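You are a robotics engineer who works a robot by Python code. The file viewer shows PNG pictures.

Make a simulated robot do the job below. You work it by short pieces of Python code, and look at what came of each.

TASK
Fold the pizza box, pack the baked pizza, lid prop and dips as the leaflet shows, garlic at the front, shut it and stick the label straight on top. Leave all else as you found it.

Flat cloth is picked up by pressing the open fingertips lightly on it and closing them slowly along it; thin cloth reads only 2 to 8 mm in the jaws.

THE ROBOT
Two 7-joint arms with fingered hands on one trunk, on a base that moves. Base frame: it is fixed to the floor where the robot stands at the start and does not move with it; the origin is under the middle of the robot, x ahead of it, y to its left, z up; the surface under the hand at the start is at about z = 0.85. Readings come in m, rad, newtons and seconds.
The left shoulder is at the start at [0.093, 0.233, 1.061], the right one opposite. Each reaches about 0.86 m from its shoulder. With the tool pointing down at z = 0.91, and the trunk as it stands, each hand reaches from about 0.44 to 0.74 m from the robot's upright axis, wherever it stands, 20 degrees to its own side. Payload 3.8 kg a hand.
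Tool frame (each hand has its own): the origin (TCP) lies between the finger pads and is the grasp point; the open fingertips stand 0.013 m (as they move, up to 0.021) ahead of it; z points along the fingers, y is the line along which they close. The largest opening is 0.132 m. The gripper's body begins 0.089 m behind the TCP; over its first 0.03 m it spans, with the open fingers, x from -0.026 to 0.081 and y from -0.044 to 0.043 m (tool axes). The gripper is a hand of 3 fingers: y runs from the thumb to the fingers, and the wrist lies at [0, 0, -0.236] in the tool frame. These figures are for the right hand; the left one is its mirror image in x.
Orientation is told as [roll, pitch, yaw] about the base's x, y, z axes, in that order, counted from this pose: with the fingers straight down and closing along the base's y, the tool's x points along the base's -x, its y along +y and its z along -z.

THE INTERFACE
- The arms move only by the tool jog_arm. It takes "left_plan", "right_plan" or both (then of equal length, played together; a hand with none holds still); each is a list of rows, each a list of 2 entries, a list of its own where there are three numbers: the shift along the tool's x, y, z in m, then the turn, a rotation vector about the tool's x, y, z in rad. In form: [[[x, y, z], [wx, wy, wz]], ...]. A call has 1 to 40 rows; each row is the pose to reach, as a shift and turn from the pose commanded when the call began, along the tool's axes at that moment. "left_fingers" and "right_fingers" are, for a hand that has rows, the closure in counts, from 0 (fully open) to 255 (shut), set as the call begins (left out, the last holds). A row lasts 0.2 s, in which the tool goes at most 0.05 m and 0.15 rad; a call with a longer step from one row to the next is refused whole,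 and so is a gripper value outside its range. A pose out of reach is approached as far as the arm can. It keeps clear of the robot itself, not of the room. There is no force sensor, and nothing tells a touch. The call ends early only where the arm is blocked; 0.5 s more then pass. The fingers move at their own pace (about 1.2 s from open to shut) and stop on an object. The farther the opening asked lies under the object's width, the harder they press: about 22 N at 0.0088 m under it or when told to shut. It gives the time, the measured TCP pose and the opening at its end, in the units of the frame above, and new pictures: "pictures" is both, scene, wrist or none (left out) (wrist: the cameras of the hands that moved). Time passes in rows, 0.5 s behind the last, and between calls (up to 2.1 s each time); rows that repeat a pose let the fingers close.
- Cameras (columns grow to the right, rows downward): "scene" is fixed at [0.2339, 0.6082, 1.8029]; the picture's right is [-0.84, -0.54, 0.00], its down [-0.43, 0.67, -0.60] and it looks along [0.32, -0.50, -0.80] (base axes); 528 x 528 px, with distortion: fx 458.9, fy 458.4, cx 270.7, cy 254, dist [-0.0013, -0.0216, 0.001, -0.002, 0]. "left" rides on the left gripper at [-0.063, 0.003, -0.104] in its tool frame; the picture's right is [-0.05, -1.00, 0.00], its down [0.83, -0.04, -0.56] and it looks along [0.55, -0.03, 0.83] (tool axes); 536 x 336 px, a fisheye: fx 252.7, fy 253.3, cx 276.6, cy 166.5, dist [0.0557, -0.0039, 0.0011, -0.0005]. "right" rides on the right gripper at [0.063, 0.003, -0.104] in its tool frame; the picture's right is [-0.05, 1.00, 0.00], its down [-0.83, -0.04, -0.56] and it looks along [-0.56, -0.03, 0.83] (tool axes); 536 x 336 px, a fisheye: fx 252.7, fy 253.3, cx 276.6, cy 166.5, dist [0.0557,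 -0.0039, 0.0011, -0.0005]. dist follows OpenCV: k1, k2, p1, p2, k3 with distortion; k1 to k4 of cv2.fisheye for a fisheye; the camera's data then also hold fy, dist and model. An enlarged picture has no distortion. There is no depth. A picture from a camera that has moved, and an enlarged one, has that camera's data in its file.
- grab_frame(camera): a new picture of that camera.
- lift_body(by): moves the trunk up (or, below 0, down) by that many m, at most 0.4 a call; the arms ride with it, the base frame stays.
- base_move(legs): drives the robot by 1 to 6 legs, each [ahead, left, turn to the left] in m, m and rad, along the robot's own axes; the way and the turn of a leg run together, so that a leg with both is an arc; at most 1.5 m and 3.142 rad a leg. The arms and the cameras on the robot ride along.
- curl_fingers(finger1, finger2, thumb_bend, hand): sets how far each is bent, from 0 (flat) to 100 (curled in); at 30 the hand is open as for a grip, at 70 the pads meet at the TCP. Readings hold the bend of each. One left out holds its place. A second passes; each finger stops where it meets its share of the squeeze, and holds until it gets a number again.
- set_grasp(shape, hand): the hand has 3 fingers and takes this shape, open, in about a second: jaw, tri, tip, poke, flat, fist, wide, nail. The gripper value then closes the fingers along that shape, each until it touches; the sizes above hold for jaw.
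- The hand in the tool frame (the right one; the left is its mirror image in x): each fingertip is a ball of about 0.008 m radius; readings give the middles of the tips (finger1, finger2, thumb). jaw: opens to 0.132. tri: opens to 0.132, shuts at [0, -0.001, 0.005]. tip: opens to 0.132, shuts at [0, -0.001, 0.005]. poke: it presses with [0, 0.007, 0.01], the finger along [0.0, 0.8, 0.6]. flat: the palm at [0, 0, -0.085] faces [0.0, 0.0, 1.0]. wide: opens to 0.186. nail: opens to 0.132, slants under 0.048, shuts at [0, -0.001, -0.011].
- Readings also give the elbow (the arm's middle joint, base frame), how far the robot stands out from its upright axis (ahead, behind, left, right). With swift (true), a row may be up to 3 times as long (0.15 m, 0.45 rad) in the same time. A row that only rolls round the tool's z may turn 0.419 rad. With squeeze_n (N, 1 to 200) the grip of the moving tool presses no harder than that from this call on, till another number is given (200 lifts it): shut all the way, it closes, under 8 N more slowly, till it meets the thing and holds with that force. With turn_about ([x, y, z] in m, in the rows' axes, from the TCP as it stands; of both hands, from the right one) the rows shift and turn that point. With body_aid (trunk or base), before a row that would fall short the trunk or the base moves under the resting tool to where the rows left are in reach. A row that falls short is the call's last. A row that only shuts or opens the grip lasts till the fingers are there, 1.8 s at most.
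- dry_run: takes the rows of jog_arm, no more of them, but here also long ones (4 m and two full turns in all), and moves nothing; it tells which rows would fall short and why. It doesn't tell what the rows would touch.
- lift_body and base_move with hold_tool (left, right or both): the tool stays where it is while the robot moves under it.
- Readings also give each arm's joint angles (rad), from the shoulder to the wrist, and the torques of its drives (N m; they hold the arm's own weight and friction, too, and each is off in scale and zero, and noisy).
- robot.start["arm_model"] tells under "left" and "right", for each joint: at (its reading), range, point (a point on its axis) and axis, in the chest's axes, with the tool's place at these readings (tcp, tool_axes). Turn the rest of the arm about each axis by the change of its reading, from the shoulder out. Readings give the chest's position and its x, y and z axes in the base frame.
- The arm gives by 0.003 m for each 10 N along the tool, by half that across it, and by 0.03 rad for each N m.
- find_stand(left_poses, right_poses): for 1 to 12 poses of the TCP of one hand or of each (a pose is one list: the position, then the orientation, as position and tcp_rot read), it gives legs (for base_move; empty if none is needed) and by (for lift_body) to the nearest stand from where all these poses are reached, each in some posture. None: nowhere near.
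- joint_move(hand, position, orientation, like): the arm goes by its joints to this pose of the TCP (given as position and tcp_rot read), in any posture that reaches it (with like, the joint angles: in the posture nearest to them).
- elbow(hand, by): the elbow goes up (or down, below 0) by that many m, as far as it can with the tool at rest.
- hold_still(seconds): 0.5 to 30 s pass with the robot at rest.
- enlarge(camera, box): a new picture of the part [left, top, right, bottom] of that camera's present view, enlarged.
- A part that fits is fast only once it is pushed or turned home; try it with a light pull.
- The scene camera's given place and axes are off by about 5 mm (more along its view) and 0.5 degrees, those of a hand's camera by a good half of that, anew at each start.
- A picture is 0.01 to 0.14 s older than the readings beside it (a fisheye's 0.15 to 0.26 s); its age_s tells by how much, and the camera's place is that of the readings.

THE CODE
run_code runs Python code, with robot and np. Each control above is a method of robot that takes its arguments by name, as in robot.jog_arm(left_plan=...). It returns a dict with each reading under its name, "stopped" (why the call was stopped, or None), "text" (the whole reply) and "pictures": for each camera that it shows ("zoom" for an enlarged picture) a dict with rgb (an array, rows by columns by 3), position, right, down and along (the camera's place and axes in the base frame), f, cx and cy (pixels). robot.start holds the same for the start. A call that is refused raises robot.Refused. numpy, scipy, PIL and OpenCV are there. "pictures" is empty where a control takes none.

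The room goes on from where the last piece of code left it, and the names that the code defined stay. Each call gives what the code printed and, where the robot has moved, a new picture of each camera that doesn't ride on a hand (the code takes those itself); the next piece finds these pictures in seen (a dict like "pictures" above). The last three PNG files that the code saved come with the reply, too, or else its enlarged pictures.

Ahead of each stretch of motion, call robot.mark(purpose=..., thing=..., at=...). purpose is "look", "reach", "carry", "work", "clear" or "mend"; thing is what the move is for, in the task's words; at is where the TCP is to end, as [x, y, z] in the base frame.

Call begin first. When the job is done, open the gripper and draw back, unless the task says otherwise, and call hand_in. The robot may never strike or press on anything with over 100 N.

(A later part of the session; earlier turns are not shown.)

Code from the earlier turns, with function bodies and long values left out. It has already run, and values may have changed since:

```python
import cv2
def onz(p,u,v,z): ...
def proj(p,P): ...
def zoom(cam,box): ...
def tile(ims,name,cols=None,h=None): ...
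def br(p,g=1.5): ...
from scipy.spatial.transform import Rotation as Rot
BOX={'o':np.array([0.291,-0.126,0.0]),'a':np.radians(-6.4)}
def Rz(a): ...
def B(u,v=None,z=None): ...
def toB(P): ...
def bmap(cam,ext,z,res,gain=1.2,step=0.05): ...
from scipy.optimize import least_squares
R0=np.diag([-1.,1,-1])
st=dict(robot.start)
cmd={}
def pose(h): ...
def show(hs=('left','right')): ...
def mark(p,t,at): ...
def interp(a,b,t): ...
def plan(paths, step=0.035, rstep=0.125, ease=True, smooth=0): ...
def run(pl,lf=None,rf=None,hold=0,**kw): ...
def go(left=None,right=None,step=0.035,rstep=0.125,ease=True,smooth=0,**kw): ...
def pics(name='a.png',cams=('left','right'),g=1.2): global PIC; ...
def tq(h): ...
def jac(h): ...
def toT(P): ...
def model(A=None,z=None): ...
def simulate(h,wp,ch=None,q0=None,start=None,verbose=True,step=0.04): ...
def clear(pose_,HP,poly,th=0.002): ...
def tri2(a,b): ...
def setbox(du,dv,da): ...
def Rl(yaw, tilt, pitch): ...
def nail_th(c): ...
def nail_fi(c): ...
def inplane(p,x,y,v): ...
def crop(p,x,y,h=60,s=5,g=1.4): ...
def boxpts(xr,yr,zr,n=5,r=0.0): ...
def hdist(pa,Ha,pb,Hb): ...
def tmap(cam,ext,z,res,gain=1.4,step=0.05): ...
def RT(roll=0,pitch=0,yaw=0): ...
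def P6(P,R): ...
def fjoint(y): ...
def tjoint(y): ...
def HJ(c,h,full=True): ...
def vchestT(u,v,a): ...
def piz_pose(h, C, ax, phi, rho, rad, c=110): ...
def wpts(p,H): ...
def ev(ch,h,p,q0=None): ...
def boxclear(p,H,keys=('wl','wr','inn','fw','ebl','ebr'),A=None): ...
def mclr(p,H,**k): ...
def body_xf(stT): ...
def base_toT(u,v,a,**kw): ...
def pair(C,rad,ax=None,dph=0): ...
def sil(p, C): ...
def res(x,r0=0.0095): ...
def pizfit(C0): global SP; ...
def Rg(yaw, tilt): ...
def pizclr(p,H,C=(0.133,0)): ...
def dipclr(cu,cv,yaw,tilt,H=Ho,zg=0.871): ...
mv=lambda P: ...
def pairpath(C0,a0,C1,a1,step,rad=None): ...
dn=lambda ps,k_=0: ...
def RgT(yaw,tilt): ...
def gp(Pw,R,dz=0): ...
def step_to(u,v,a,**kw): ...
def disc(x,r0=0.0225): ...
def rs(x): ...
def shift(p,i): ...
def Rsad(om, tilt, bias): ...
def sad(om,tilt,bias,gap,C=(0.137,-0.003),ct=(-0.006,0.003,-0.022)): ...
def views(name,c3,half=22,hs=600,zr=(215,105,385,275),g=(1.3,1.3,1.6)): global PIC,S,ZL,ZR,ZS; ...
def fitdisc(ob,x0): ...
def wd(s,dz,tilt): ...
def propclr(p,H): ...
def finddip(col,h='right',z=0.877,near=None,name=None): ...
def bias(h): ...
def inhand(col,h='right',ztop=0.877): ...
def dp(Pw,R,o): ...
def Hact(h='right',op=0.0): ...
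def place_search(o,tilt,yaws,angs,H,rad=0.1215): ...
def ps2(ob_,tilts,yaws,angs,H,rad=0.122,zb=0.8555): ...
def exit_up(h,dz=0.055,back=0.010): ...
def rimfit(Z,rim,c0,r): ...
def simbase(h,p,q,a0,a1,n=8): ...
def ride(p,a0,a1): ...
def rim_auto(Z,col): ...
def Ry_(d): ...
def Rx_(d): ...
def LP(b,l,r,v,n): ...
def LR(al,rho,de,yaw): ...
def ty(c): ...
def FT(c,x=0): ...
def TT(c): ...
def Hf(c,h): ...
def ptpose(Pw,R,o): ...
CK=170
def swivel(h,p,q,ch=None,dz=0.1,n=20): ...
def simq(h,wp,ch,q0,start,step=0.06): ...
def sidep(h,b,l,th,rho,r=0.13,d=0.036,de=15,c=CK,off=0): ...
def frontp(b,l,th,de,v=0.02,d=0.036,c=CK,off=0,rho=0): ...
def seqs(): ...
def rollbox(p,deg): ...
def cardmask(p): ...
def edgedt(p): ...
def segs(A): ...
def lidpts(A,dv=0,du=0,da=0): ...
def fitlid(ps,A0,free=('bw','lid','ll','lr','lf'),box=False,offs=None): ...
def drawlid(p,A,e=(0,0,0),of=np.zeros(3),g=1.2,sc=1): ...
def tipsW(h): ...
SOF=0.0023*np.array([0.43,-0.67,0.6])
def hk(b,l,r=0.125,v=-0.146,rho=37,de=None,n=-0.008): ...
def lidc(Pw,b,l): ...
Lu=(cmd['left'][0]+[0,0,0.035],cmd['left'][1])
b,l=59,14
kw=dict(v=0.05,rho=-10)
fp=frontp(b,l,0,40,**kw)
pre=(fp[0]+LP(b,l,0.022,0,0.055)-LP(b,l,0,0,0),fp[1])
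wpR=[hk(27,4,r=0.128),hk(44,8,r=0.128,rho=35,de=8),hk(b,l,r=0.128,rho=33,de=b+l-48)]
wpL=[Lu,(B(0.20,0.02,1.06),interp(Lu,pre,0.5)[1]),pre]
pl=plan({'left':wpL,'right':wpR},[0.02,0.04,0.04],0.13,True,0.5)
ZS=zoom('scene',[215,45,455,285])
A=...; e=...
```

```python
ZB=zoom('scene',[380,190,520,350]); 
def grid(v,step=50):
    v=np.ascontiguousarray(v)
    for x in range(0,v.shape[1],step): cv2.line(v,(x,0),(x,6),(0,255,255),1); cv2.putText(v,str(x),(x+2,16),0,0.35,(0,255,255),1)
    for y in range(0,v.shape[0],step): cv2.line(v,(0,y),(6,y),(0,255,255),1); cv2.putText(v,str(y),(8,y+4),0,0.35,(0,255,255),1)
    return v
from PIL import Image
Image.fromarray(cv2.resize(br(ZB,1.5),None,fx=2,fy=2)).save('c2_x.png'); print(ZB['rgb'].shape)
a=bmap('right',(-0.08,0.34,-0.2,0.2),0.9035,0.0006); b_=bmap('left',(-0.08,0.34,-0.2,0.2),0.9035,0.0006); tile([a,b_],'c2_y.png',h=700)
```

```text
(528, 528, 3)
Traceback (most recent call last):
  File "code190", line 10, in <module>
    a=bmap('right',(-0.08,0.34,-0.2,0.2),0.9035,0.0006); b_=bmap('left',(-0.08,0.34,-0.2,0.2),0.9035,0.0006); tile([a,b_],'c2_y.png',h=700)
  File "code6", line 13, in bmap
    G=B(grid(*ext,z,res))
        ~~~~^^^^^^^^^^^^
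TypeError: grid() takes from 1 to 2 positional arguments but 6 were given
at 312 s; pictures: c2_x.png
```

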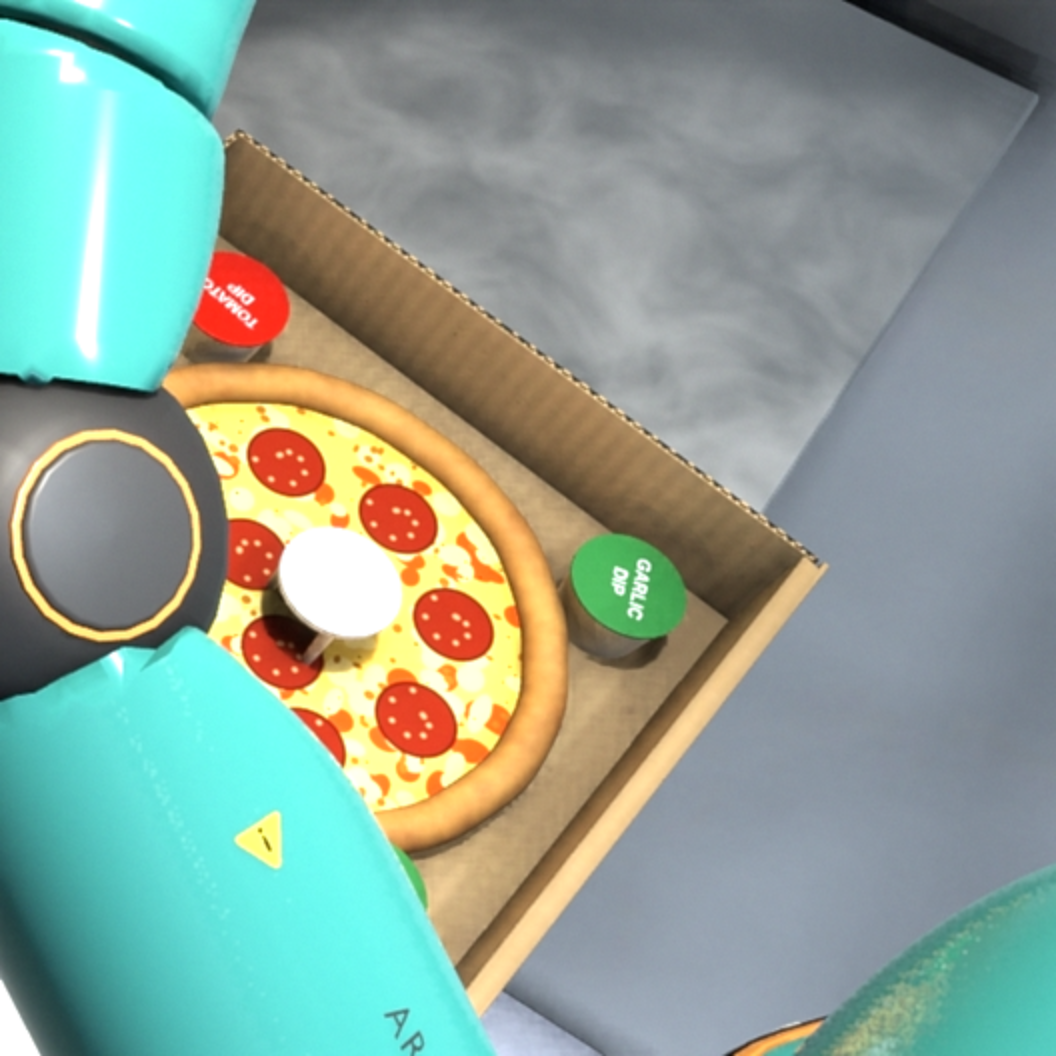

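```python
def grid(u0,u1,v0,v1,z,res):
    U,V=np.meshgrid(np.arange(u1,u0,-res),np.arange(v1,v0,-res),indexing='ij'); return np.stack([U,V,np.full_like(U,z)],-1)
for px_ in ((240,133),(824,566)):
    print(toB(onz(ZB,px_[0]/2,px_[1]/2,0.905)[0]-SOF).round(4))
a=bmap('right',(-0.1,0.32,-0.2,0.2),0.9035,0.0006); b_=bmap('left',(-0.1,0.32,-0.2,0.2),0.9035,0.0006); tile([a,b_],'c2_y.png',h=700)
```

```text
[0.1315 0.499  0.3742]
[-0.0942  0.2109  0.1154]
at 312 s; pictures: c2_y.png
```

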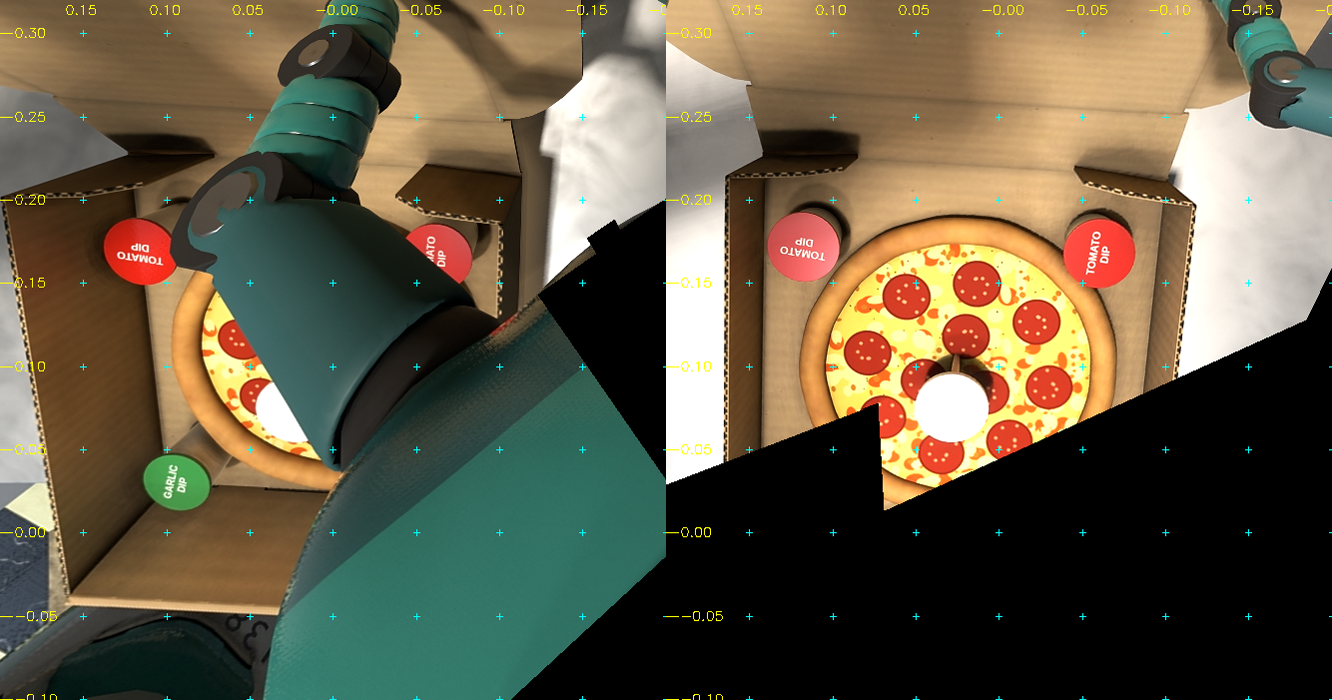

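```python
def boxW(Q,x):
    Rr=Rz(np.radians(x[2]))@Ry_(-x[3])@Rx_(x[4]); c=np.array([0,0,0.85])
    Q=(np.array(Q)-c)@Rr.T+c+np.array([x[0],x[1],x[5]])*1e-3
    return BOX['o']*[1,1,0]+Q@Rz(BOX['a']).T
def fitpts(obs,A0,free=('bw','lid'),x0=(0,0,0,0,0,0),fixflat=False,verbose=True):
    def f(y):
        A={**A0,**dict(zip(free,y[6:]))}; M=model(A,0.8515); o=[]
        for p,uv,(k,i),of in obs:
            W=boxW(M[k][i][None] if isinstance(k,str) else [k],y[:6])+of; d=np.linalg.norm(W[0]-np.array(p['position']))
            o+=list((proj(p,W)[0]-np.array(uv))*d/p['f']*1000)
        o+=list(np.array(y[3:6])*(20 if fixflat else 0.02)); return np.array(o)
    s=least_squares(f,[*x0,*[A0[k] for k in free]],loss='soft_l1',f_scale=2.0)
    A={**A0,**{k:round(float(v),1) for k,v in zip(free,s.x[6:])}}
    if verbose: print('du,dv,yaw,pitch,roll,dz',s.x[:6].round(1),A); print(np.linalg.norm(s.fun[:-3].reshape(-1,2),axis=1).round(1))
    return s.x[:6],A
Z0=np.zeros(3); L_,R_=PIC['left'],PIC['right']; k=528/536
obs=[(L_,(881/2,327/2),('wl',2),Z0),(L_,(815/2,298/2),('bw',2),Z0),(L_,(517/2,422/2),('ll',4),Z0),
 (R_,(157/2,321/2),('wl',2),Z0),(R_,(78/2,598/2),('wl',3),Z0),(R_,(432/2,600/2),('wr',2),Z0),(R_,(503/2,503/2),('bw',1),Z0),(R_,(613/2,500/2),('lr',3),Z0),(R_,(212/2,265/2),('bw',2),Z0),
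 (ZB,(120,66.5),('wr',2),SOF),(ZB,(412,283),('wr',3),SOF),(ZS,(146*k,219*k),('lf',2),SOF),(ZS,(283*k,124*k),('lf',1),SOF),(ZS,(133*k,317*k),('ll',4),SOF)]
xb,A=fitpts(obs,dict(bw=45,lid=10,lr=10,ll=0,lf=0),free=('bw','lid','lr'))
M=model(A,0.8515); print(toT(boxW(M['base'],xb)).round(3))
```

```text
du,dv,yaw,pitch,roll,dz [-42.   33.2  -3.4   8.2   0.2  -5.1] {'bw': 35.1, 'lid': 11.3, 'lr': 1.8, 'll': 0, 'lf': 0}
[4.  3.8 2.6 1.8 3.6 5.  1.  0.5 0.7 1.5 2.6 0.9 1.3 0.7]
[[-0.16  -0.082  0.846]
 [ 0.099 -0.099  0.883]
 [ 0.116  0.154  0.884]
 [-0.142  0.172  0.847]]
at 312 s; pictures: none, as the robot has not moved
```

```python
xb_t,A_t=xb.copy(),dict(A)
def lidc6(Pw,xb,A):
    b,l=A['bw'],A['lid']; o=boxW([toB(LP(b,l,0,0,0))],xb)[0]; ax=np.stack([boxW([toB(LP(b,l,*e_))],xb)[0]-o for e_ in np.eye(3)],1); return (np.array(Pw)-o)@ax,ax
cR,ax=lidc6(tipsW('right'),xb,A); print(cR.round(4))
Hr=Hf(CK,'right'); print(lidc6(wpts(pose('right'),Hr[:12]),xb,A)[0].round(4))
o_old=lidc6(np.zeros(3),xb,A); relP=lidc6(cmd['right'][0],xb,A)[0]; relR=ax.T@cmd['right'][1]
BOX_old=dict(BOX); setbox(xb[0]*1e-3-0.0005,xb[1]*1e-3,np.radians(xb[2]))
print(relP.round(4), Rot.from_matrix(relR@(Rz(np.pi)@R0).T).as_euler('XYZ',degrees=True).round(1))
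```

```text
[[ 0.1413 -0.1535 -0.015 ]
 [ 0.1177 -0.1586 -0.015 ]
 [ 0.1181 -0.1079  0.0191]]
[[ 0.141  -0.153  -0.0148]
 [ 0.1421 -0.1567 -0.0125]
 [ 0.1432 -0.1605 -0.0101]
 [ 0.1444 -0.1642 -0.0078]
 [ 0.1455 -0.1679 -0.0055]
 [ 0.1466 -0.1716 -0.0032]
 [ 0.148  -0.1761  0.0014]
 [ 0.1495 -0.1806  0.0061]
 [ 0.1509 -0.1852  0.0107]
 [ 0.1523 -0.1897  0.0154]
 [ 0.1538 -0.1942  0.0201]
 [ 0.1552 -0.1979  0.0295]]
box T [-0.1512  0.0451  0.    ] angle rel table -0.069
[ 0.1256 -0.1345  0.0053] [32.3 10.4 11.9]
at 312 s; pictures: none, as the robot has not moved
```

```python
b,l=36,14
def hookp(h,b,l,r=0.13,v=0.15,n=-0.013,rho=36,de=0,c=CK):
    s=1 if h=='left' else -1
    return ptpose(LP(b,l,r,s*v,n),LR(b+l,-s*rho,de,0 if h=='left' else 180),FT(c))
pR=hookp('right',b,l,r=0.126,v=0.154,n=-0.014,rho=37,de=0); print((toB(pR[0])-toB(cmd['right'][0])).round(4))
pL=hookp('left',b,l,v=0.205,n=-0.016,rho=37); pL1=hookp('left',b,l,r=0.15,v=0.195,n=0.035,rho=30,de=8)
wpR=[interp(cmd['right'],pR,0.75),pR]; wpL=[pL1,pL]
pl=plan({'left':wpL,'right':wpR},[0.04,0.025],0.13,True,0.6)
print(len(pl['left']),[round(clear(a,Hf(CK,'left'),model(dict(bw=b,lid=l+4),0.8515)['lid']),3) for a in pl['left']],[round(clear(a,Hf(CK,'left'),model(dict(bw=b,lid=l+4),0.8515)['ll']),3) for a in pl['left']])
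print('L low',toT(wpts(pL,Hf(CK,'left')))[:,2].min())
simulate('right',wpR); q=simulate('left',wpL)
```

```text
[ 0.0134  0.0017 -0.0412]
16 [0.126, 0.114, 0.103, 0.092, 0.083, 0.075, 0.066, 0.058, 0.052, 0.05, 0.052, 0.057, 0.05, 0.039, 0.029, 0.027] [0.142, 0.126, 0.11, 0.096, 0.084, 0.075, 0.067, 0.058, 0.049, 0.04, 0.031, 0.025, 0.024, 0.022, 0.012, 0.003]
L low 0.9639368314091408
   0 [ 2.15  1.55 -1.58  1.71 -0.88  0.55 -1.69] elbT [-0.21 -0.34  1.14] wrT [ 0.07 -0.24  1.12] e 0.0 0.0
   1 [ 2.1   1.54 -1.57  1.71 -0.83  0.5  -1.7 ] elbT [-0.21 -0.35  1.13] wrT [ 0.07 -0.25  1.11] e 0.0 0.0
right min vT -0.345 err 0.0 margin 0.8 elb zmin 1.13
   0 [ 2.07  1.35 -1.14  1.97 -1.72  1.   -0.52] elbT [-0.01  0.59  1.13] wrT [0.1  0.32 1.19] e 0.0 0.0
   1 [ 1.85  1.43 -1.15  2.01 -1.91  0.65 -0.51] elbT [-0.03  0.62  1.1 ] wrT [0.11 0.35 1.11] e 0.0 0.0
left min vT 0.128 err 0.0 margin 0.37 elb zmin 1.1
at 312 s; pictures: none, as the robot has not moved
```

```python
pL=hookp('left',b,l,v=0.21,n=-0.006,rho=37)
mark('mend','box',pR[0])
go(left=[pL1,pL],right=wpR,step=[0.04,0.025],rstep=0.13,smooth=0.6)
show(); pics('c2_z.png'); ZS=zoom('scene',[230,85,510,365])
Image.fromarray(cv2.resize(br(ZS,1.4),None,fx=2,fy=2)).save('c3_a.png')
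```

```text
left tcp [0.3798 0.1878 0.9931] err mm [ 0.9 -1.5 -0.5] rot [-0.002 -0.002  0.001] w 0.0273 elb [0.08 0.59 1.11] q [ 1.88  1.46 -1.18  2.04 -1.91  0.65 -0.49]
   tips [[0.4012, 0.2027, 0.9918], [0.3853, 0.2022, 0.9726], [0.3725, 0.1667, 0.9986]] tool [[-0.0128, 0.0223, 0.0048], [0.0122, 0.022, 0.0052], [0.0005, -0.0223, 0.0054]] bend [61.0, 61.0, 62.0]
right tcp [ 0.3792 -0.1312  0.9854] err mm [-3.2  2.  -0. ] rot [-0.004  0.001 -0.001] w 0.0434 elb [-0.04 -0.4   1.13] q [ 2.1   1.55 -1.57  1.72 -0.86  0.49 -1.67]
   tips [[0.404, -0.1525, 0.9806], [0.3884, -0.152, 0.9617], [0.3686, -0.1043, 0.9948]] tool [[0.0122, 0.0303, 0.0049], [-0.0123, 0.03, 0.0054], [0.0005, -0.03, 0.0048]] bend [57.0, 57.0, 57.0]
at 315 s; pictures: scene, c2_z.png, c3_a.png
```

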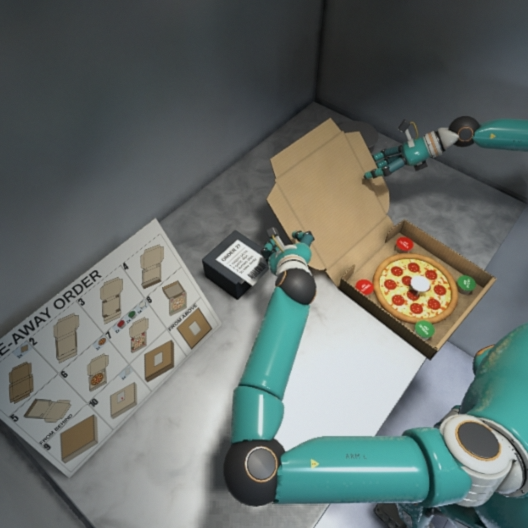

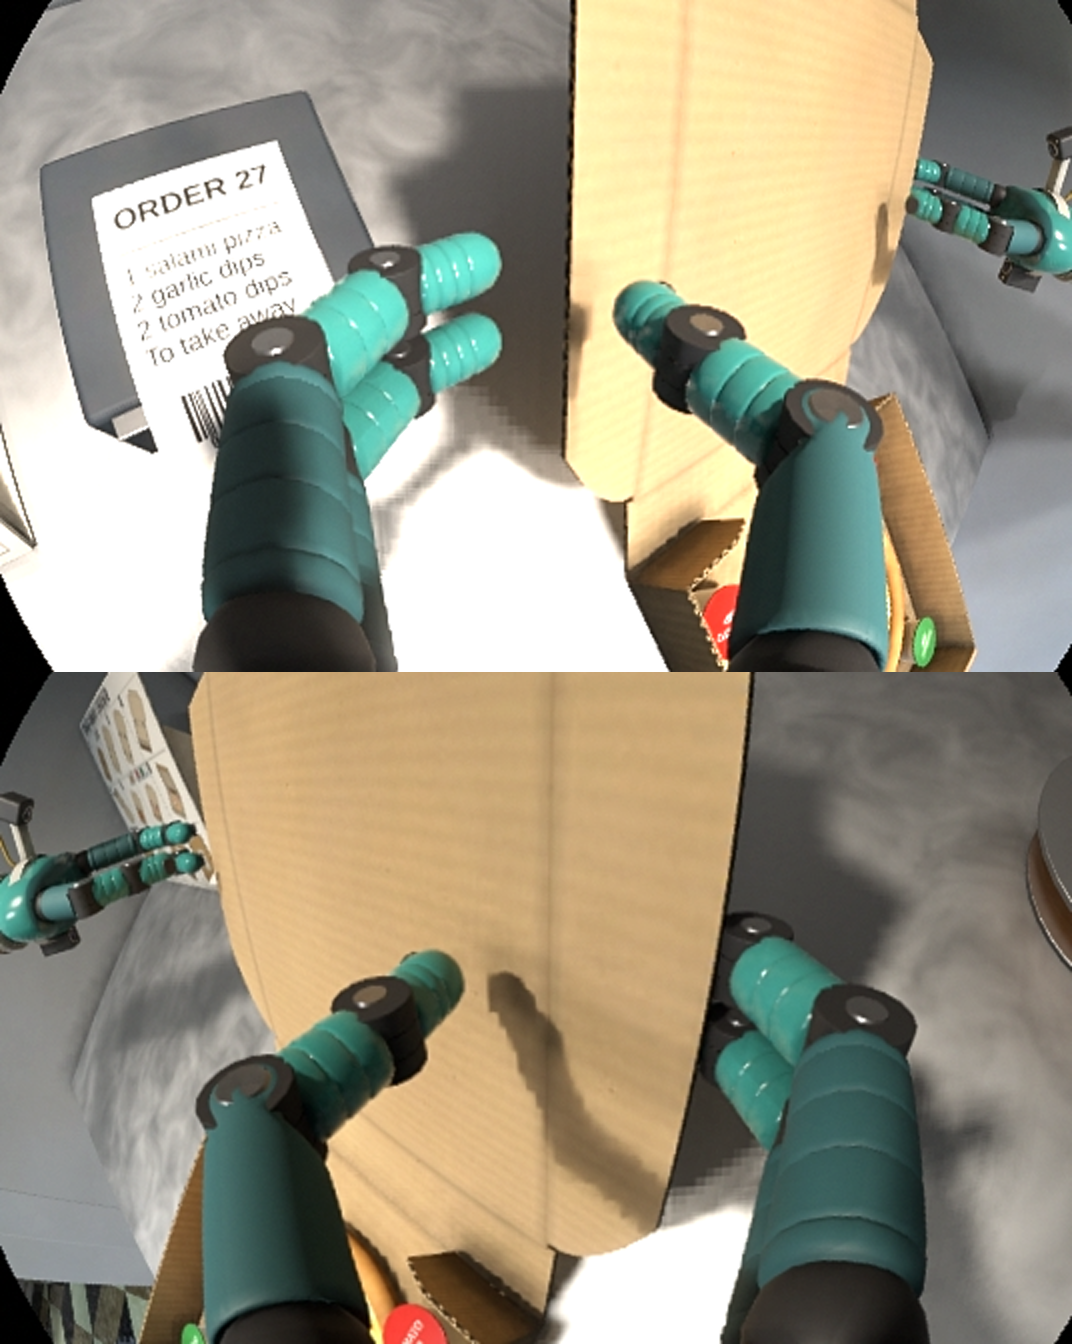

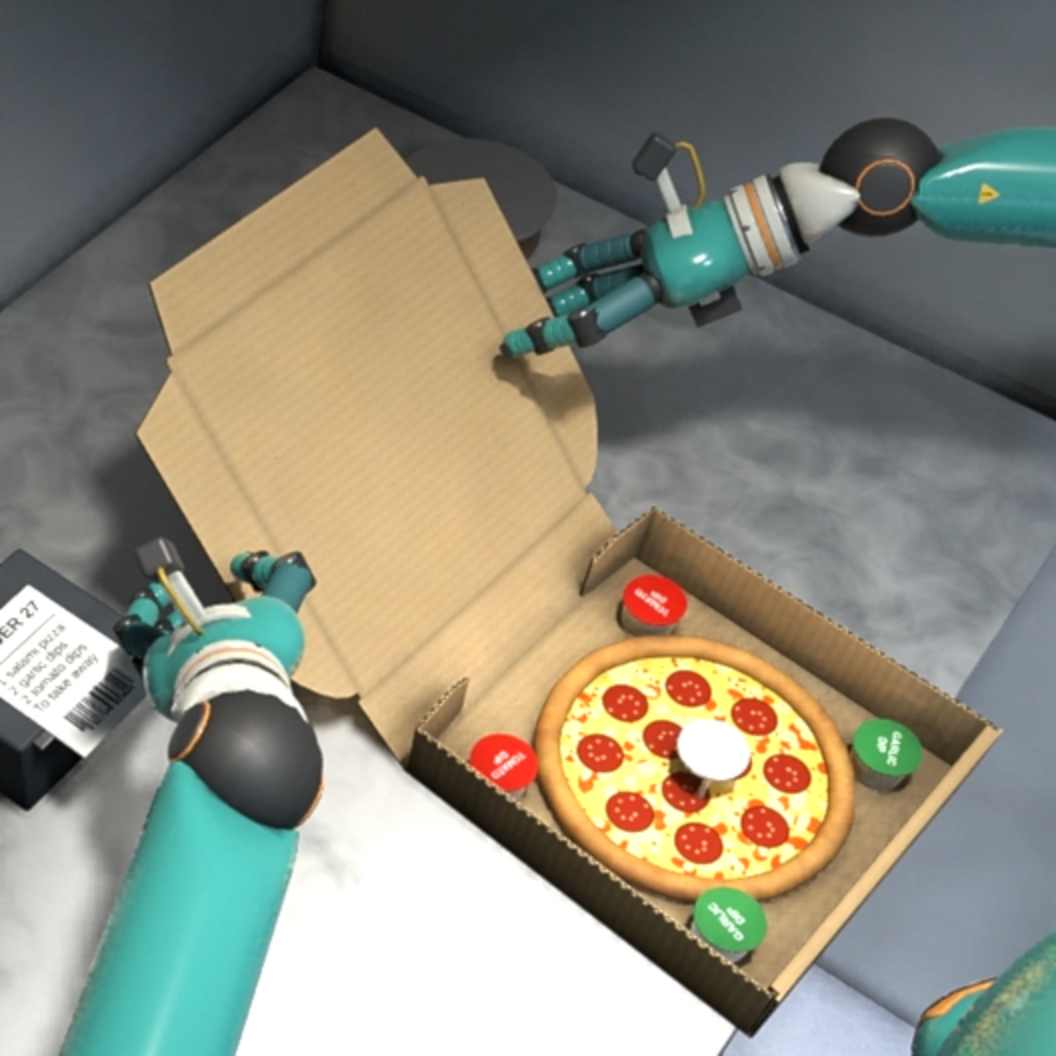

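```python
L_,R_=PIC['left'],PIC['right']
def o2(p,x,y,key,of=Z0): return (p,(x/2-0.25,y/2-0.25),key,of)
obs=[o2(ZS,654,510,('wr',2),SOF),o2(ZS,999,730,((0,-0.129,0.906),0),SOF),o2(ZS,773,1001,((0,0.129,0.906),0),SOF),o2(ZS,416,731,('wl',2),SOF),o2(ZS,150,285,('lf',2),SOF),o2(ZS,377,128,('lf',1),SOF),o2(ZS,137,434,('ll',4),SOF),o2(ZS,486,179,('lr',4),SOF),o2(ZS,590,491,('bw',1),SOF),o2(ZS,357,700,('bw',2),SOF),
 o2(L_,563,457,('ll',3)),o2(L_,625,503,('bw',2)),o2(L_,893,396,('wr',2)),o2(R_,659,554,('lr',3)),o2(R_,557,577,('bw',1)),o2(R_,189,35,('ll',4))]
xb,A=fitpts(obs,dict(bw=36,lid=14,lr=5,ll=0,lf=0),free=('bw','lid','lr'))
xb,A=fitpts(obs,dict(bw=36,lid=14,lr=5,ll=0,lf=0),free=('bw','lid','lr'),fixflat=True)
def drawm(p,A,xb,of=Z0,sc=2,g=1.2,keys=('bw','lid','ll','lr','lf','wl','wr')):
    v=np.ascontiguousarray(cv2.resize(br(p,g),None,fx=sc,fy=sc)); M=model(A,0.8515)
    for k in keys:
        Q=M[k]; Q=np.vstack([np.linspace(Q[i],Q[(i+1)%len(Q)],14) for i in range(len(Q))]); W=boxW(Q,xb)+of
        ok=(W-np.array(p['position']))@np.array(p['along'])>0.005; uv=(proj(p,W)+0.5)*sc-0.5
        for i in range(len(W)-1):
            if ok[i] and ok[i+1] and np.abs(uv[i:i+2]).max()<4000: cv2.line(v,tuple(int(round(t)) for t in uv[i]),tuple(int(round(t)) for t in uv[i+1]),(255,0,255),1)
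    return v
tile([drawm(L_,A,xb),drawm(R_,A,xb)],'c3_b.png',cols=1,h=672)
print(lidc6(tipsW('right'),xb,A)[0].round(4)); print(lidc6(tipsW('left'),xb,A)[0].round(4))
```

```text
du,dv,yaw,pitch,roll,dz [-8.7  6.  -1.4 -0.1 -0.4 -3.4] {'bw': 37.4, 'lid': 8.9, 'lr': 3.8, 'll': 0, 'lf': 0}
[0.2 0.5 0.5 2.9 0.2 0.3 1.3 1.1 4.1 3.2 1.3 1.5 3.6 2.2 1.9 3.1]
du,dv,yaw,pitch,roll,dz [-9.9  7.8 -1.5 -0.1 -0.  -0. ] {'bw': 34.1, 'lid': 12.1, 'lr': 3.9, 'll': 0, 'lf': 0}
[1.1 1.6 1.4 1.7 1.9 1.  1.1 1.7 4.8 2.7 1.6 1.4 6.2 1.3 0.6 5.5]
[[ 0.1469 -0.1495 -0.0105]
 [ 0.1224 -0.1494 -0.0124]
 [ 0.1318 -0.1023  0.0258]]
[[0.1468 0.2055 0.006 ]
 [0.1218 0.2046 0.0041]
 [0.1324 0.1688 0.0307]]
at 315 s; pictures: c3_b.png
```

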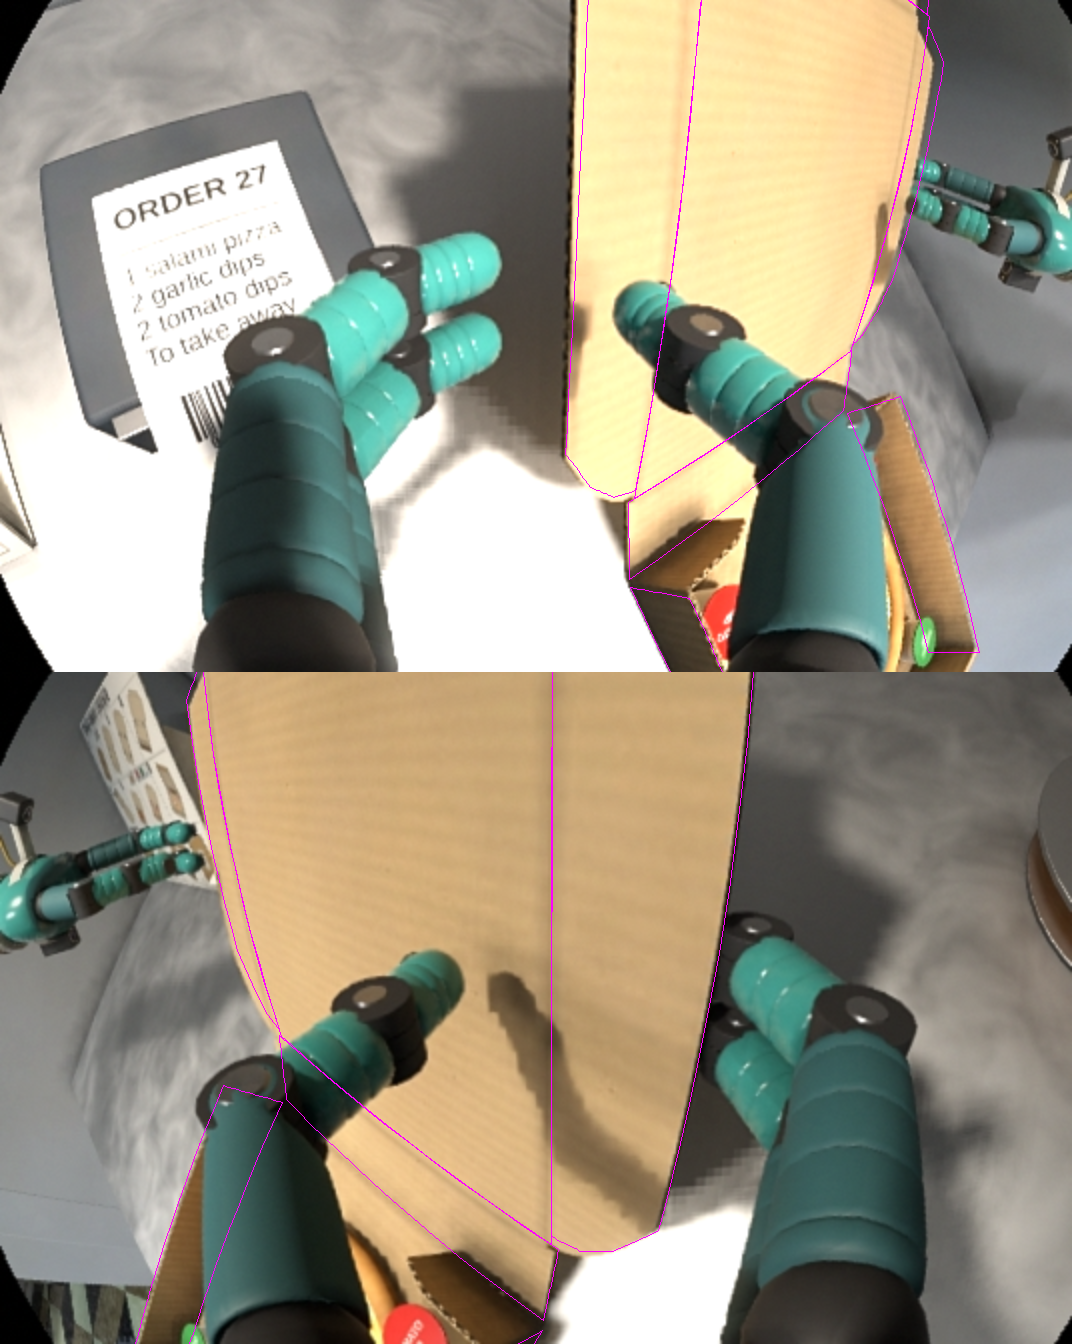

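```python
setbox(xb[0]*1e-3,xb[1]*1e-3+0.001,np.radians(xb[2]))
b,l=34,12; RF=0.195
FOLD=[(0,21),(20,7),(45,-7),(70,-4),(95,2),(116,8)]
def fold(h,b,l,seq=FOLD,d=0.033): return [sidep(h,b,l,th,rho,r=RF,d=d,de=0) for th,rho in seq]
S_=(-0.393,0.186,-0.167)
wR=[hookp('right',b,l,r=0.134,v=0.151,n=-0.017),hookp('right',b,l,r=RF,v=0.151,n=-0.017)]+fold('right',b,l)
wL=[hookp('left',b,l,r=RF,v=0.2,n=-0.014),hookp('left',b,l,r=RF,v=0.153,n=-0.0115)]+fold('left',b,l)
qR1=simulate('right',wR); qL1=simulate('left',wL)
print([hdist(a,Hf(CK,'left'),b_,Hf(CK,'right'))[0] for a,b_ in zip(wL,wR)])
def frontp(b,l,th,de,v=0.02,d=0.034,c=CK,off=0,rho=0,yaw=-90):
    t=np.radians(th); k=0.0095+off
    return ptpose(LP(b,l,0.254+d*np.cos(t)+k*np.sin(t),v,d*np.sin(t)-k*np.cos(t)),LR(b+l,rho,de,yaw),FT(c))
for (b2,l2) in ((42,25),(46,30),(50,35)):
    upR=sidep('right',b2,l2,95,5,r=RF,de=10); upL=sidep('left',b2,l2,95,5,r=RF,de=10)
    pinR=sidep('right',b2,l2,60,28,r=RF,de=0); pinL=sidep('left',b2,l2,60,28,r=RF,de=0)
    def fseq(**kw): return [frontp(b2,l2,0,38,off=0.004,d=0.06,**kw),frontp(b2,l2,0,21,**kw),frontp(b2,l2,45,-7,**kw),frontp(b2,l2,116,8,**kw)]
    print(b2,l2,'Rpinch',simq('right',[upR,pinR],None,qR1,wR[-1])[1],'Lfront',simq('left',[upL]+fseq(v=0.03),None,qL1,wL[-1])[1],'| Lpinch',simq('left',[upL,pinL],None,qL1,wL[-1])[1],'Rfront',simq('right',[upR]+fseq(v=-0.03,yaw=270),None,qR1,wR[-1])[1])
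```

```text
box T [-0.1605  0.0546  0.    ] angle rel table -0.095
   0 [ 2.15  1.52 -1.61  1.69 -0.91  0.54 -1.55] elbT [-0.21 -0.34  1.14] wrT [ 0.07 -0.24  1.11] e 0.0 0.0
   1 [ 2.2   1.4  -1.56  1.46 -0.84  0.69 -1.6 ] elbT [-0.17 -0.32  1.15] wrT [ 0.12 -0.24  1.16] e 0.0 0.0
   2 [ 2.42  1.37 -1.77  1.6  -1.33  0.67 -1.05] elbT [-0.17 -0.31  1.18] wrT [ 0.1  -0.18  1.18] e 0.0 0.0
   3 [ 2.54  1.3  -1.84  1.68 -1.67  0.84 -0.64] elbT [-0.16 -0.28  1.21] wrT [ 0.09 -0.13  1.19] e 0.0 0.0
   4 [ 2.62  1.16 -1.9   1.7  -1.83  1.07 -0.4 ] elbT [-0.14 -0.25  1.23] wrT [ 0.09 -0.06  1.2 ] e 0.0 0.0
   5 [ 2.63  1.19 -1.88  1.73 -1.8   1.06 -0.42] elbT [-0.15 -0.25  1.23] wrT [ 0.08 -0.06  1.21] e 0.0 0.0
   6 [ 2.62  1.23 -1.85  1.75 -1.74  0.99 -0.47] elbT [-0.16 -0.27  1.23] wrT [ 0.07 -0.08  1.21] e 0.0 0.0
   7 [ 2.6   1.27 -1.82  1.76 -1.68  0.91 -0.54] elbT [-0.16 -0.27  1.22] wrT [ 0.07 -0.09  1.21] e 0.0 0.0
right min vT -0.34 err 0.0 margin 0.34 elb zmin 1.14
   0 [ 1.98  1.31 -1.15  1.72 -1.6   0.77 -0.81] elbT [0.   0.58 1.11] wrT [0.17 0.34 1.16] e 0.0 0.0
   1 [ 2.02  1.2  -1.17  1.71 -1.71  0.79 -0.67] elbT [0.02 0.55 1.11] wrT [0.16 0.3  1.16] e 0.0 0.0
   2 [ 2.15  1.09 -1.26  1.71 -1.93  1.06 -0.41] elbT [0.03 0.52 1.13] wrT [0.14 0.24 1.18] e 0.0 0.0
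   3 [ 2.27  0.97 -1.34  1.66 -2.    1.32 -0.27] elbT [0.04 0.47 1.16] wrT [0.12 0.18 1.19] e 0.0 0.0
   4 [ 2.36  0.8  -1.42  1.54 -2.02  1.55 -0.2 ] elbT [0.04 0.41 1.17] wrT [0.11 0.12 1.2 ] e 0.0 0.0
   5 [ 2.37  0.81 -1.4   1.57 -2.01  1.53 -0.19] elbT [0.04 0.42 1.18] wrT [0.1  0.13 1.21] e 0.0 0.0
   6 [ 2.35  0.85 -1.36  1.62 -1.99  1.46 -0.2 ] elbT [0.04 0.43 1.18] wrT [0.09 0.14 1.21] e 0.0 0.0
   7 [ 2.33  0.88 -1.32  1.65 -1.98  1.38 -0.22] elbT [0.04 0.44 1.17] wrT [0.09 0.15 1.21] e 0.0 0.0
left min vT 0.122 err 0.0 margin 0.46 elb zmin 1.11
[np.float64(0.2455), np.float64(0.1913), np.float64(0.1718), np.float64(0.1408), np.float64(0.1029), np.float64(0.0925), np.float64(0.0756), np.float64(0.0625)]
42 25 Rpinch (-0.357, 0.0, 0.27, 1.97) Lfront (0.27, 0.0, 0.32, 0.57) | Lpinch (0.453, 0.0, 0.26, 1.84) Rfront (-0.311, 0.0, 0.25, 1.06)
46 30 Rpinch (-0.367, 0.0, 0.13, 2.09) Lfront (0.333, 0.0, 0.28, 1.12) | Lpinch (0.452, 0.0, 0.08, 1.95) Rfront (-0.327, 0.0, 0.14, 1.47)
50 35 Rpinch (-0.373, 0.009, 0.0, 2.07) Lfront (0.343, 0.0, 0.14, 1.46) | Lpinch (0.434, 0.008, 0.0, 1.93) Rfront (-0.325, 0.009, 0.0, 1.8)
at 315 s; pictures: none, as the robot has not moved
```

```python
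mark('reach','lid side flaps',wL[1][0])
go(left=[hookp('left',b,l,r=0.18,v=0.203,n=-0.014),hookp('left',b,l,r=RF,v=0.19,n=-0.015),hookp('left',b,l,r=RF,v=0.154,n=-0.0135)],step=0.025,lf=CK,smooth=0.5)
eR=pose('right')[0]-cmd['right'][0]
go(right=[hookp('right',b,l,r=0.14,v=0.153,n=-0.019),hookp('right',b,l,r=RF-0.005,v=0.153,n=-0.019),hookp('right',b,l,r=RF,v=0.154,n=-0.0135,rho=36)],step=0.025,smooth=0.4)
show(); pics('c3_c.png'); A=dict(bw=b,lid=l,ll=3,lr=3,lf=0); X0=np.zeros(6)
tile([drawm(PIC['left'],A,X0),drawm(PIC['right'],A,X0)],'c3_c.png',cols=1,h=672)
print(lidc(tipsW('right'),b,l).round(4)); print(lidc(tipsW('left'),b,l).round(4))
```

```text
left tcp [0.4375 0.1312 1.0269] err mm [-0.7 -1.7 -1.2] rot [ 0.002 -0.004  0.002] w 0.0429 elb [0.13 0.51 1.11] q [ 2.02  1.2  -1.18  1.7  -1.72  0.78 -0.67]
   tips [[0.4617, 0.1532, 1.0204], [0.4454, 0.1523, 1.003], [0.4272, 0.1029, 1.0374]] tool [[-0.012, 0.0307, 0.0049], [0.0118, 0.0301, 0.0056], [-0.0005, -0.0315, 0.0046]] bend [57.0, 57.0, 57.0]
right tcp [ 0.4367 -0.1327  1.0274] err mm [-1.5  0.2 -0.7] rot [-0.001  0.003 -0.001] w 0.0441 elb [ 0.02 -0.38  1.15] q [ 2.22  1.41 -1.58  1.48 -0.84  0.68 -1.6 ]
   tips [[0.4608, -0.1553, 1.0207], [0.4439, -0.1538, 1.0033], [0.4273, -0.1056, 1.0373]] tool [[0.0119, 0.0312, 0.0045], [-0.0123, 0.03, 0.0054], [0.0005, -0.03, 0.0048]] bend [56.0, 57.0, 57.0]
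[[ 0.2053 -0.1553 -0.0133]
 [ 0.1811 -0.1538 -0.0133]
 [ 0.194  -0.1056  0.0223]]
[[ 0.2057  0.1532 -0.0142]
 [ 0.1819  0.1523 -0.0145]
 [ 0.194   0.1029  0.0225]]
at 318 s; pictures: scene, c3_c.png
```

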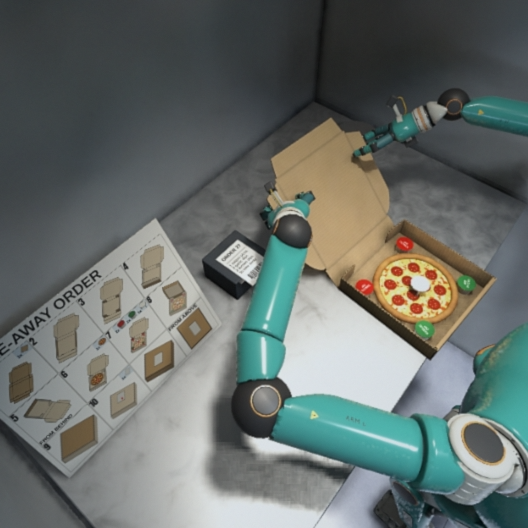

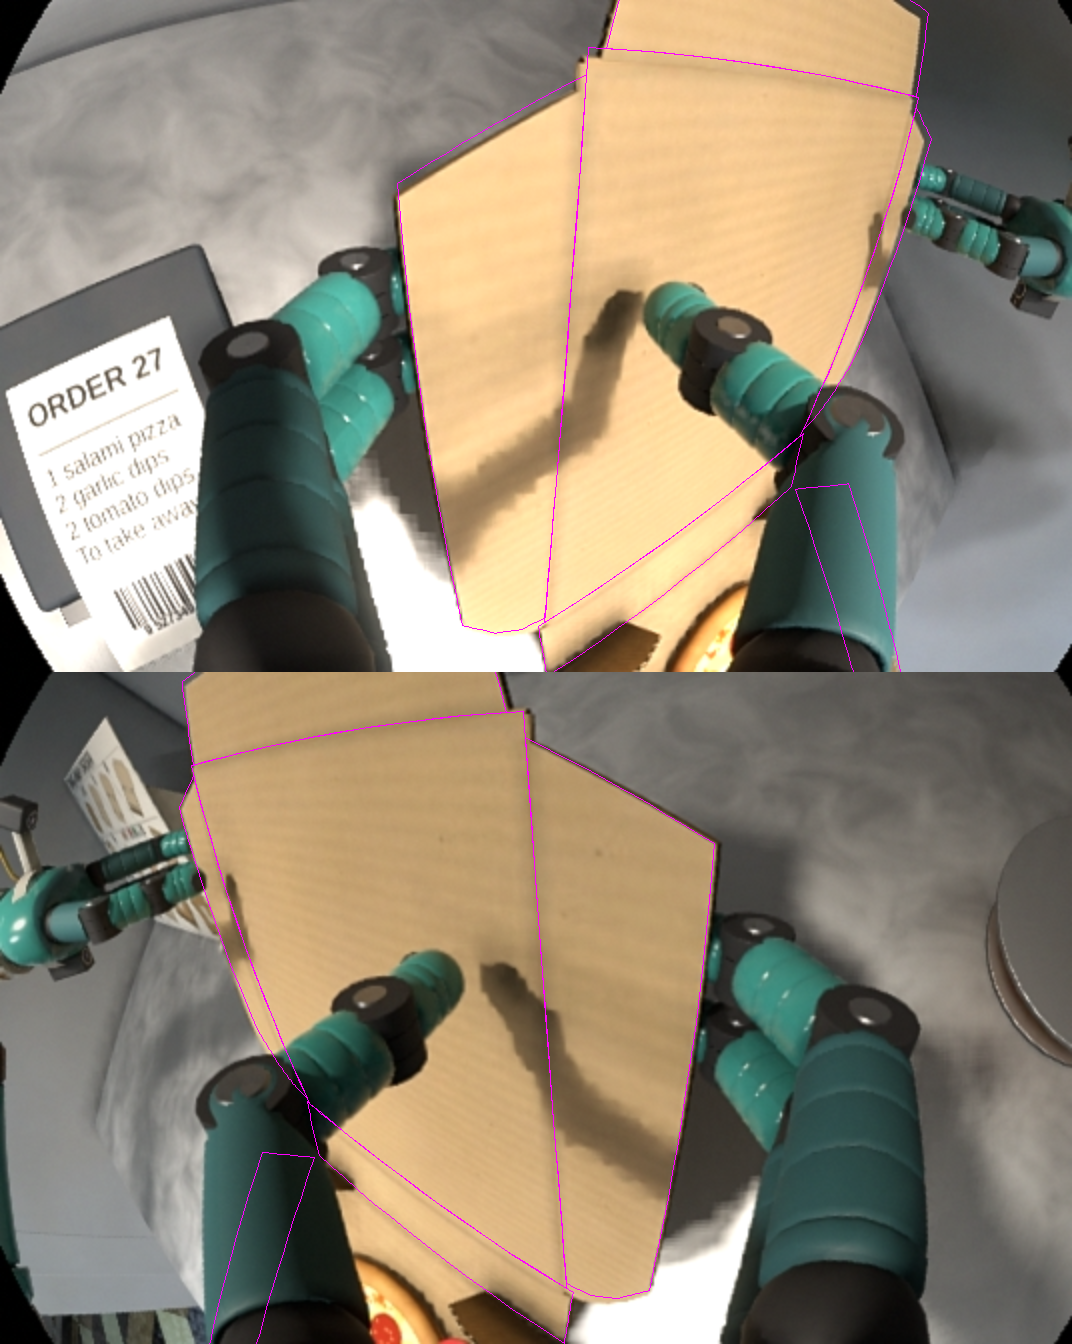

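```python
seq=[(-8,25),(5,15),(20,7),(35,-2),(48,-8)]
tL0,tR0=tq('left'),tq('right')
mark('work','lid side flaps',fold('right',b,l)[-1][0])
go(left=fold('left',b,l,seq),right=fold('right',b,l,seq),step=0.012,rstep=0.10)
show(); pics('c3_d.png'); A=dict(bw=b,lid=l,ll=55,lr=55,lf=0)
tile([drawm(PIC['left'],A,X0),drawm(PIC['right'],A,X0)],'c3_d.png',cols=1,h=672)
print(lidc(tipsW('right'),b,l).round(4)); print(lidc(tipsW('left'),b,l).round(4))
```

```text
left tcp [0.4313 0.1223 1.0362] err mm [0.9 1.3 0.5] rot [-0.006  0.    -0.009] w 0.0426 elb [0.17 0.37 1.18] q [ 2.37  0.79 -1.43  1.53 -2.03  1.56 -0.19]
   tips [[0.4407, 0.154, 1.0435], [0.4235, 0.154, 1.0272], [0.4356, 0.0954, 1.032]] tool [[-0.0117, 0.0312, 0.0058], [0.012, 0.0313, 0.0047], [0.0, -0.0275, 0.0025]] bend [56.0, 56.0, 58.0]
right tcp [ 0.4286 -0.122   1.0342] err mm [-1.8 -1.1 -1.5] rot [ 0.005 -0.004  0.003] w 0.0431 elb [ 0.04 -0.3   1.24] q [ 2.68  1.14 -1.99  1.71 -1.81  1.04 -0.36]
   tips [[0.438, -0.1519, 1.0425], [0.421, -0.1525, 1.0244], [0.4341, -0.0917, 1.0291]] tool [[0.0126, 0.0294, 0.005], [-0.0123, 0.03, 0.0054], [0.0001, -0.0311, 0.0034]] bend [57.0, 57.0, 57.0]
[[ 0.2052 -0.1519  0.0182]
 [ 0.1803 -0.1525  0.0178]
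 [ 0.1928 -0.0917  0.0117]]
[[0.2077 0.154  0.0169]
 [0.184  0.154  0.018 ]
 [0.1959 0.0954 0.0127]]
at 321 s; pictures: scene, c3_d.png
```

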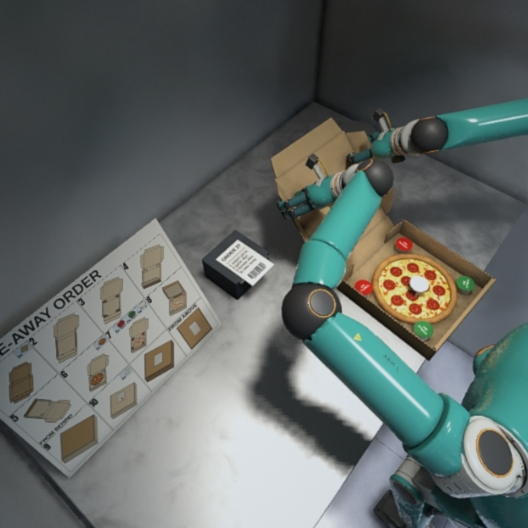

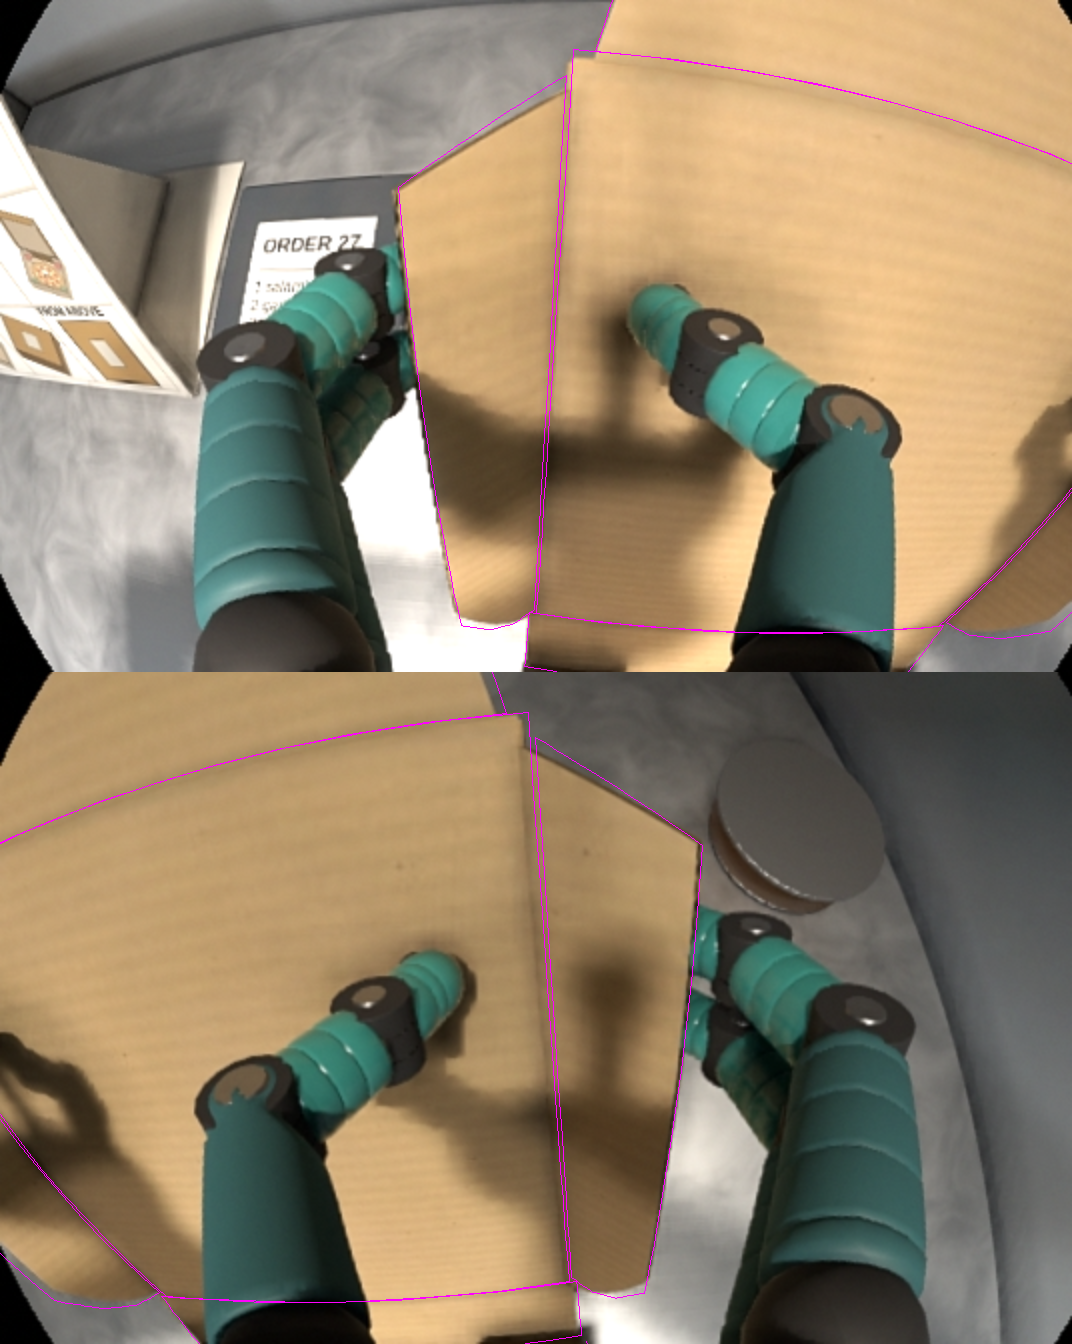

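```python
seq=[(70,-5),(95,1),(119,7)]
go(left=fold('left',b,l,seq,d=0.032),right=fold('right',b,l,seq,d=0.032),step=0.009,rstep=0.10)
show(); pics('c3_e.png'); A=dict(bw=b,lid=l,ll=115,lr=115,lf=0)
tile([drawm(PIC['left'],A,X0),drawm(PIC['right'],A,X0)],'c3_e.png',cols=1,h=672)
print(lidc(tipsW('right'),b,l).round(4)); print(lidc(tipsW('left'),b,l).round(4))
```

```text
left tcp [0.4188 0.0905 1.0503] err mm [ 4.3  4.6 -0.8] rot [ 0.008 -0.002  0.019] w 0.051 elb [0.16 0.4  1.17] q [ 2.33  0.87 -1.33  1.63 -1.99  1.41 -0.21]
   tips [[0.4346, 0.1279, 1.0522], [0.4178, 0.1277, 1.0349], [0.4199, 0.0588, 1.0502]] tool [[-0.0126, 0.0382, 0.0062], [0.0115, 0.0381, 0.0061], [-0.0005, -0.0314, 0.0041]] bend [52.0, 52.0, 57.0]
right tcp [ 0.4135 -0.0929  1.0504] err mm [-0.9 -7.  -0.7] rot [-0.008 -0.001 -0.016] w 0.0453 elb [ 0.03 -0.32  1.23] q [ 2.63  1.26 -1.86  1.76 -1.7   0.91 -0.5 ]
   tips [[0.4279, -0.1253, 1.0524], [0.4116, -0.1246, 1.0348], [0.4138, -0.0616, 1.0505]] tool [[0.0116, 0.0331, 0.0056], [-0.0124, 0.0326, 0.0061], [0.0001, -0.0311, 0.0034]] bend [55.0, 55.0, 57.0]
[[ 0.2053 -0.1253  0.0323]
 [ 0.1813 -0.1246  0.0318]
 [ 0.1941 -0.0616  0.0412]]
[[0.2097 0.1279 0.0274]
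 [0.1856 0.1277 0.0275]
 [0.1981 0.0588 0.0366]]
at 322 s; pictures: scene, c3_e.png
```

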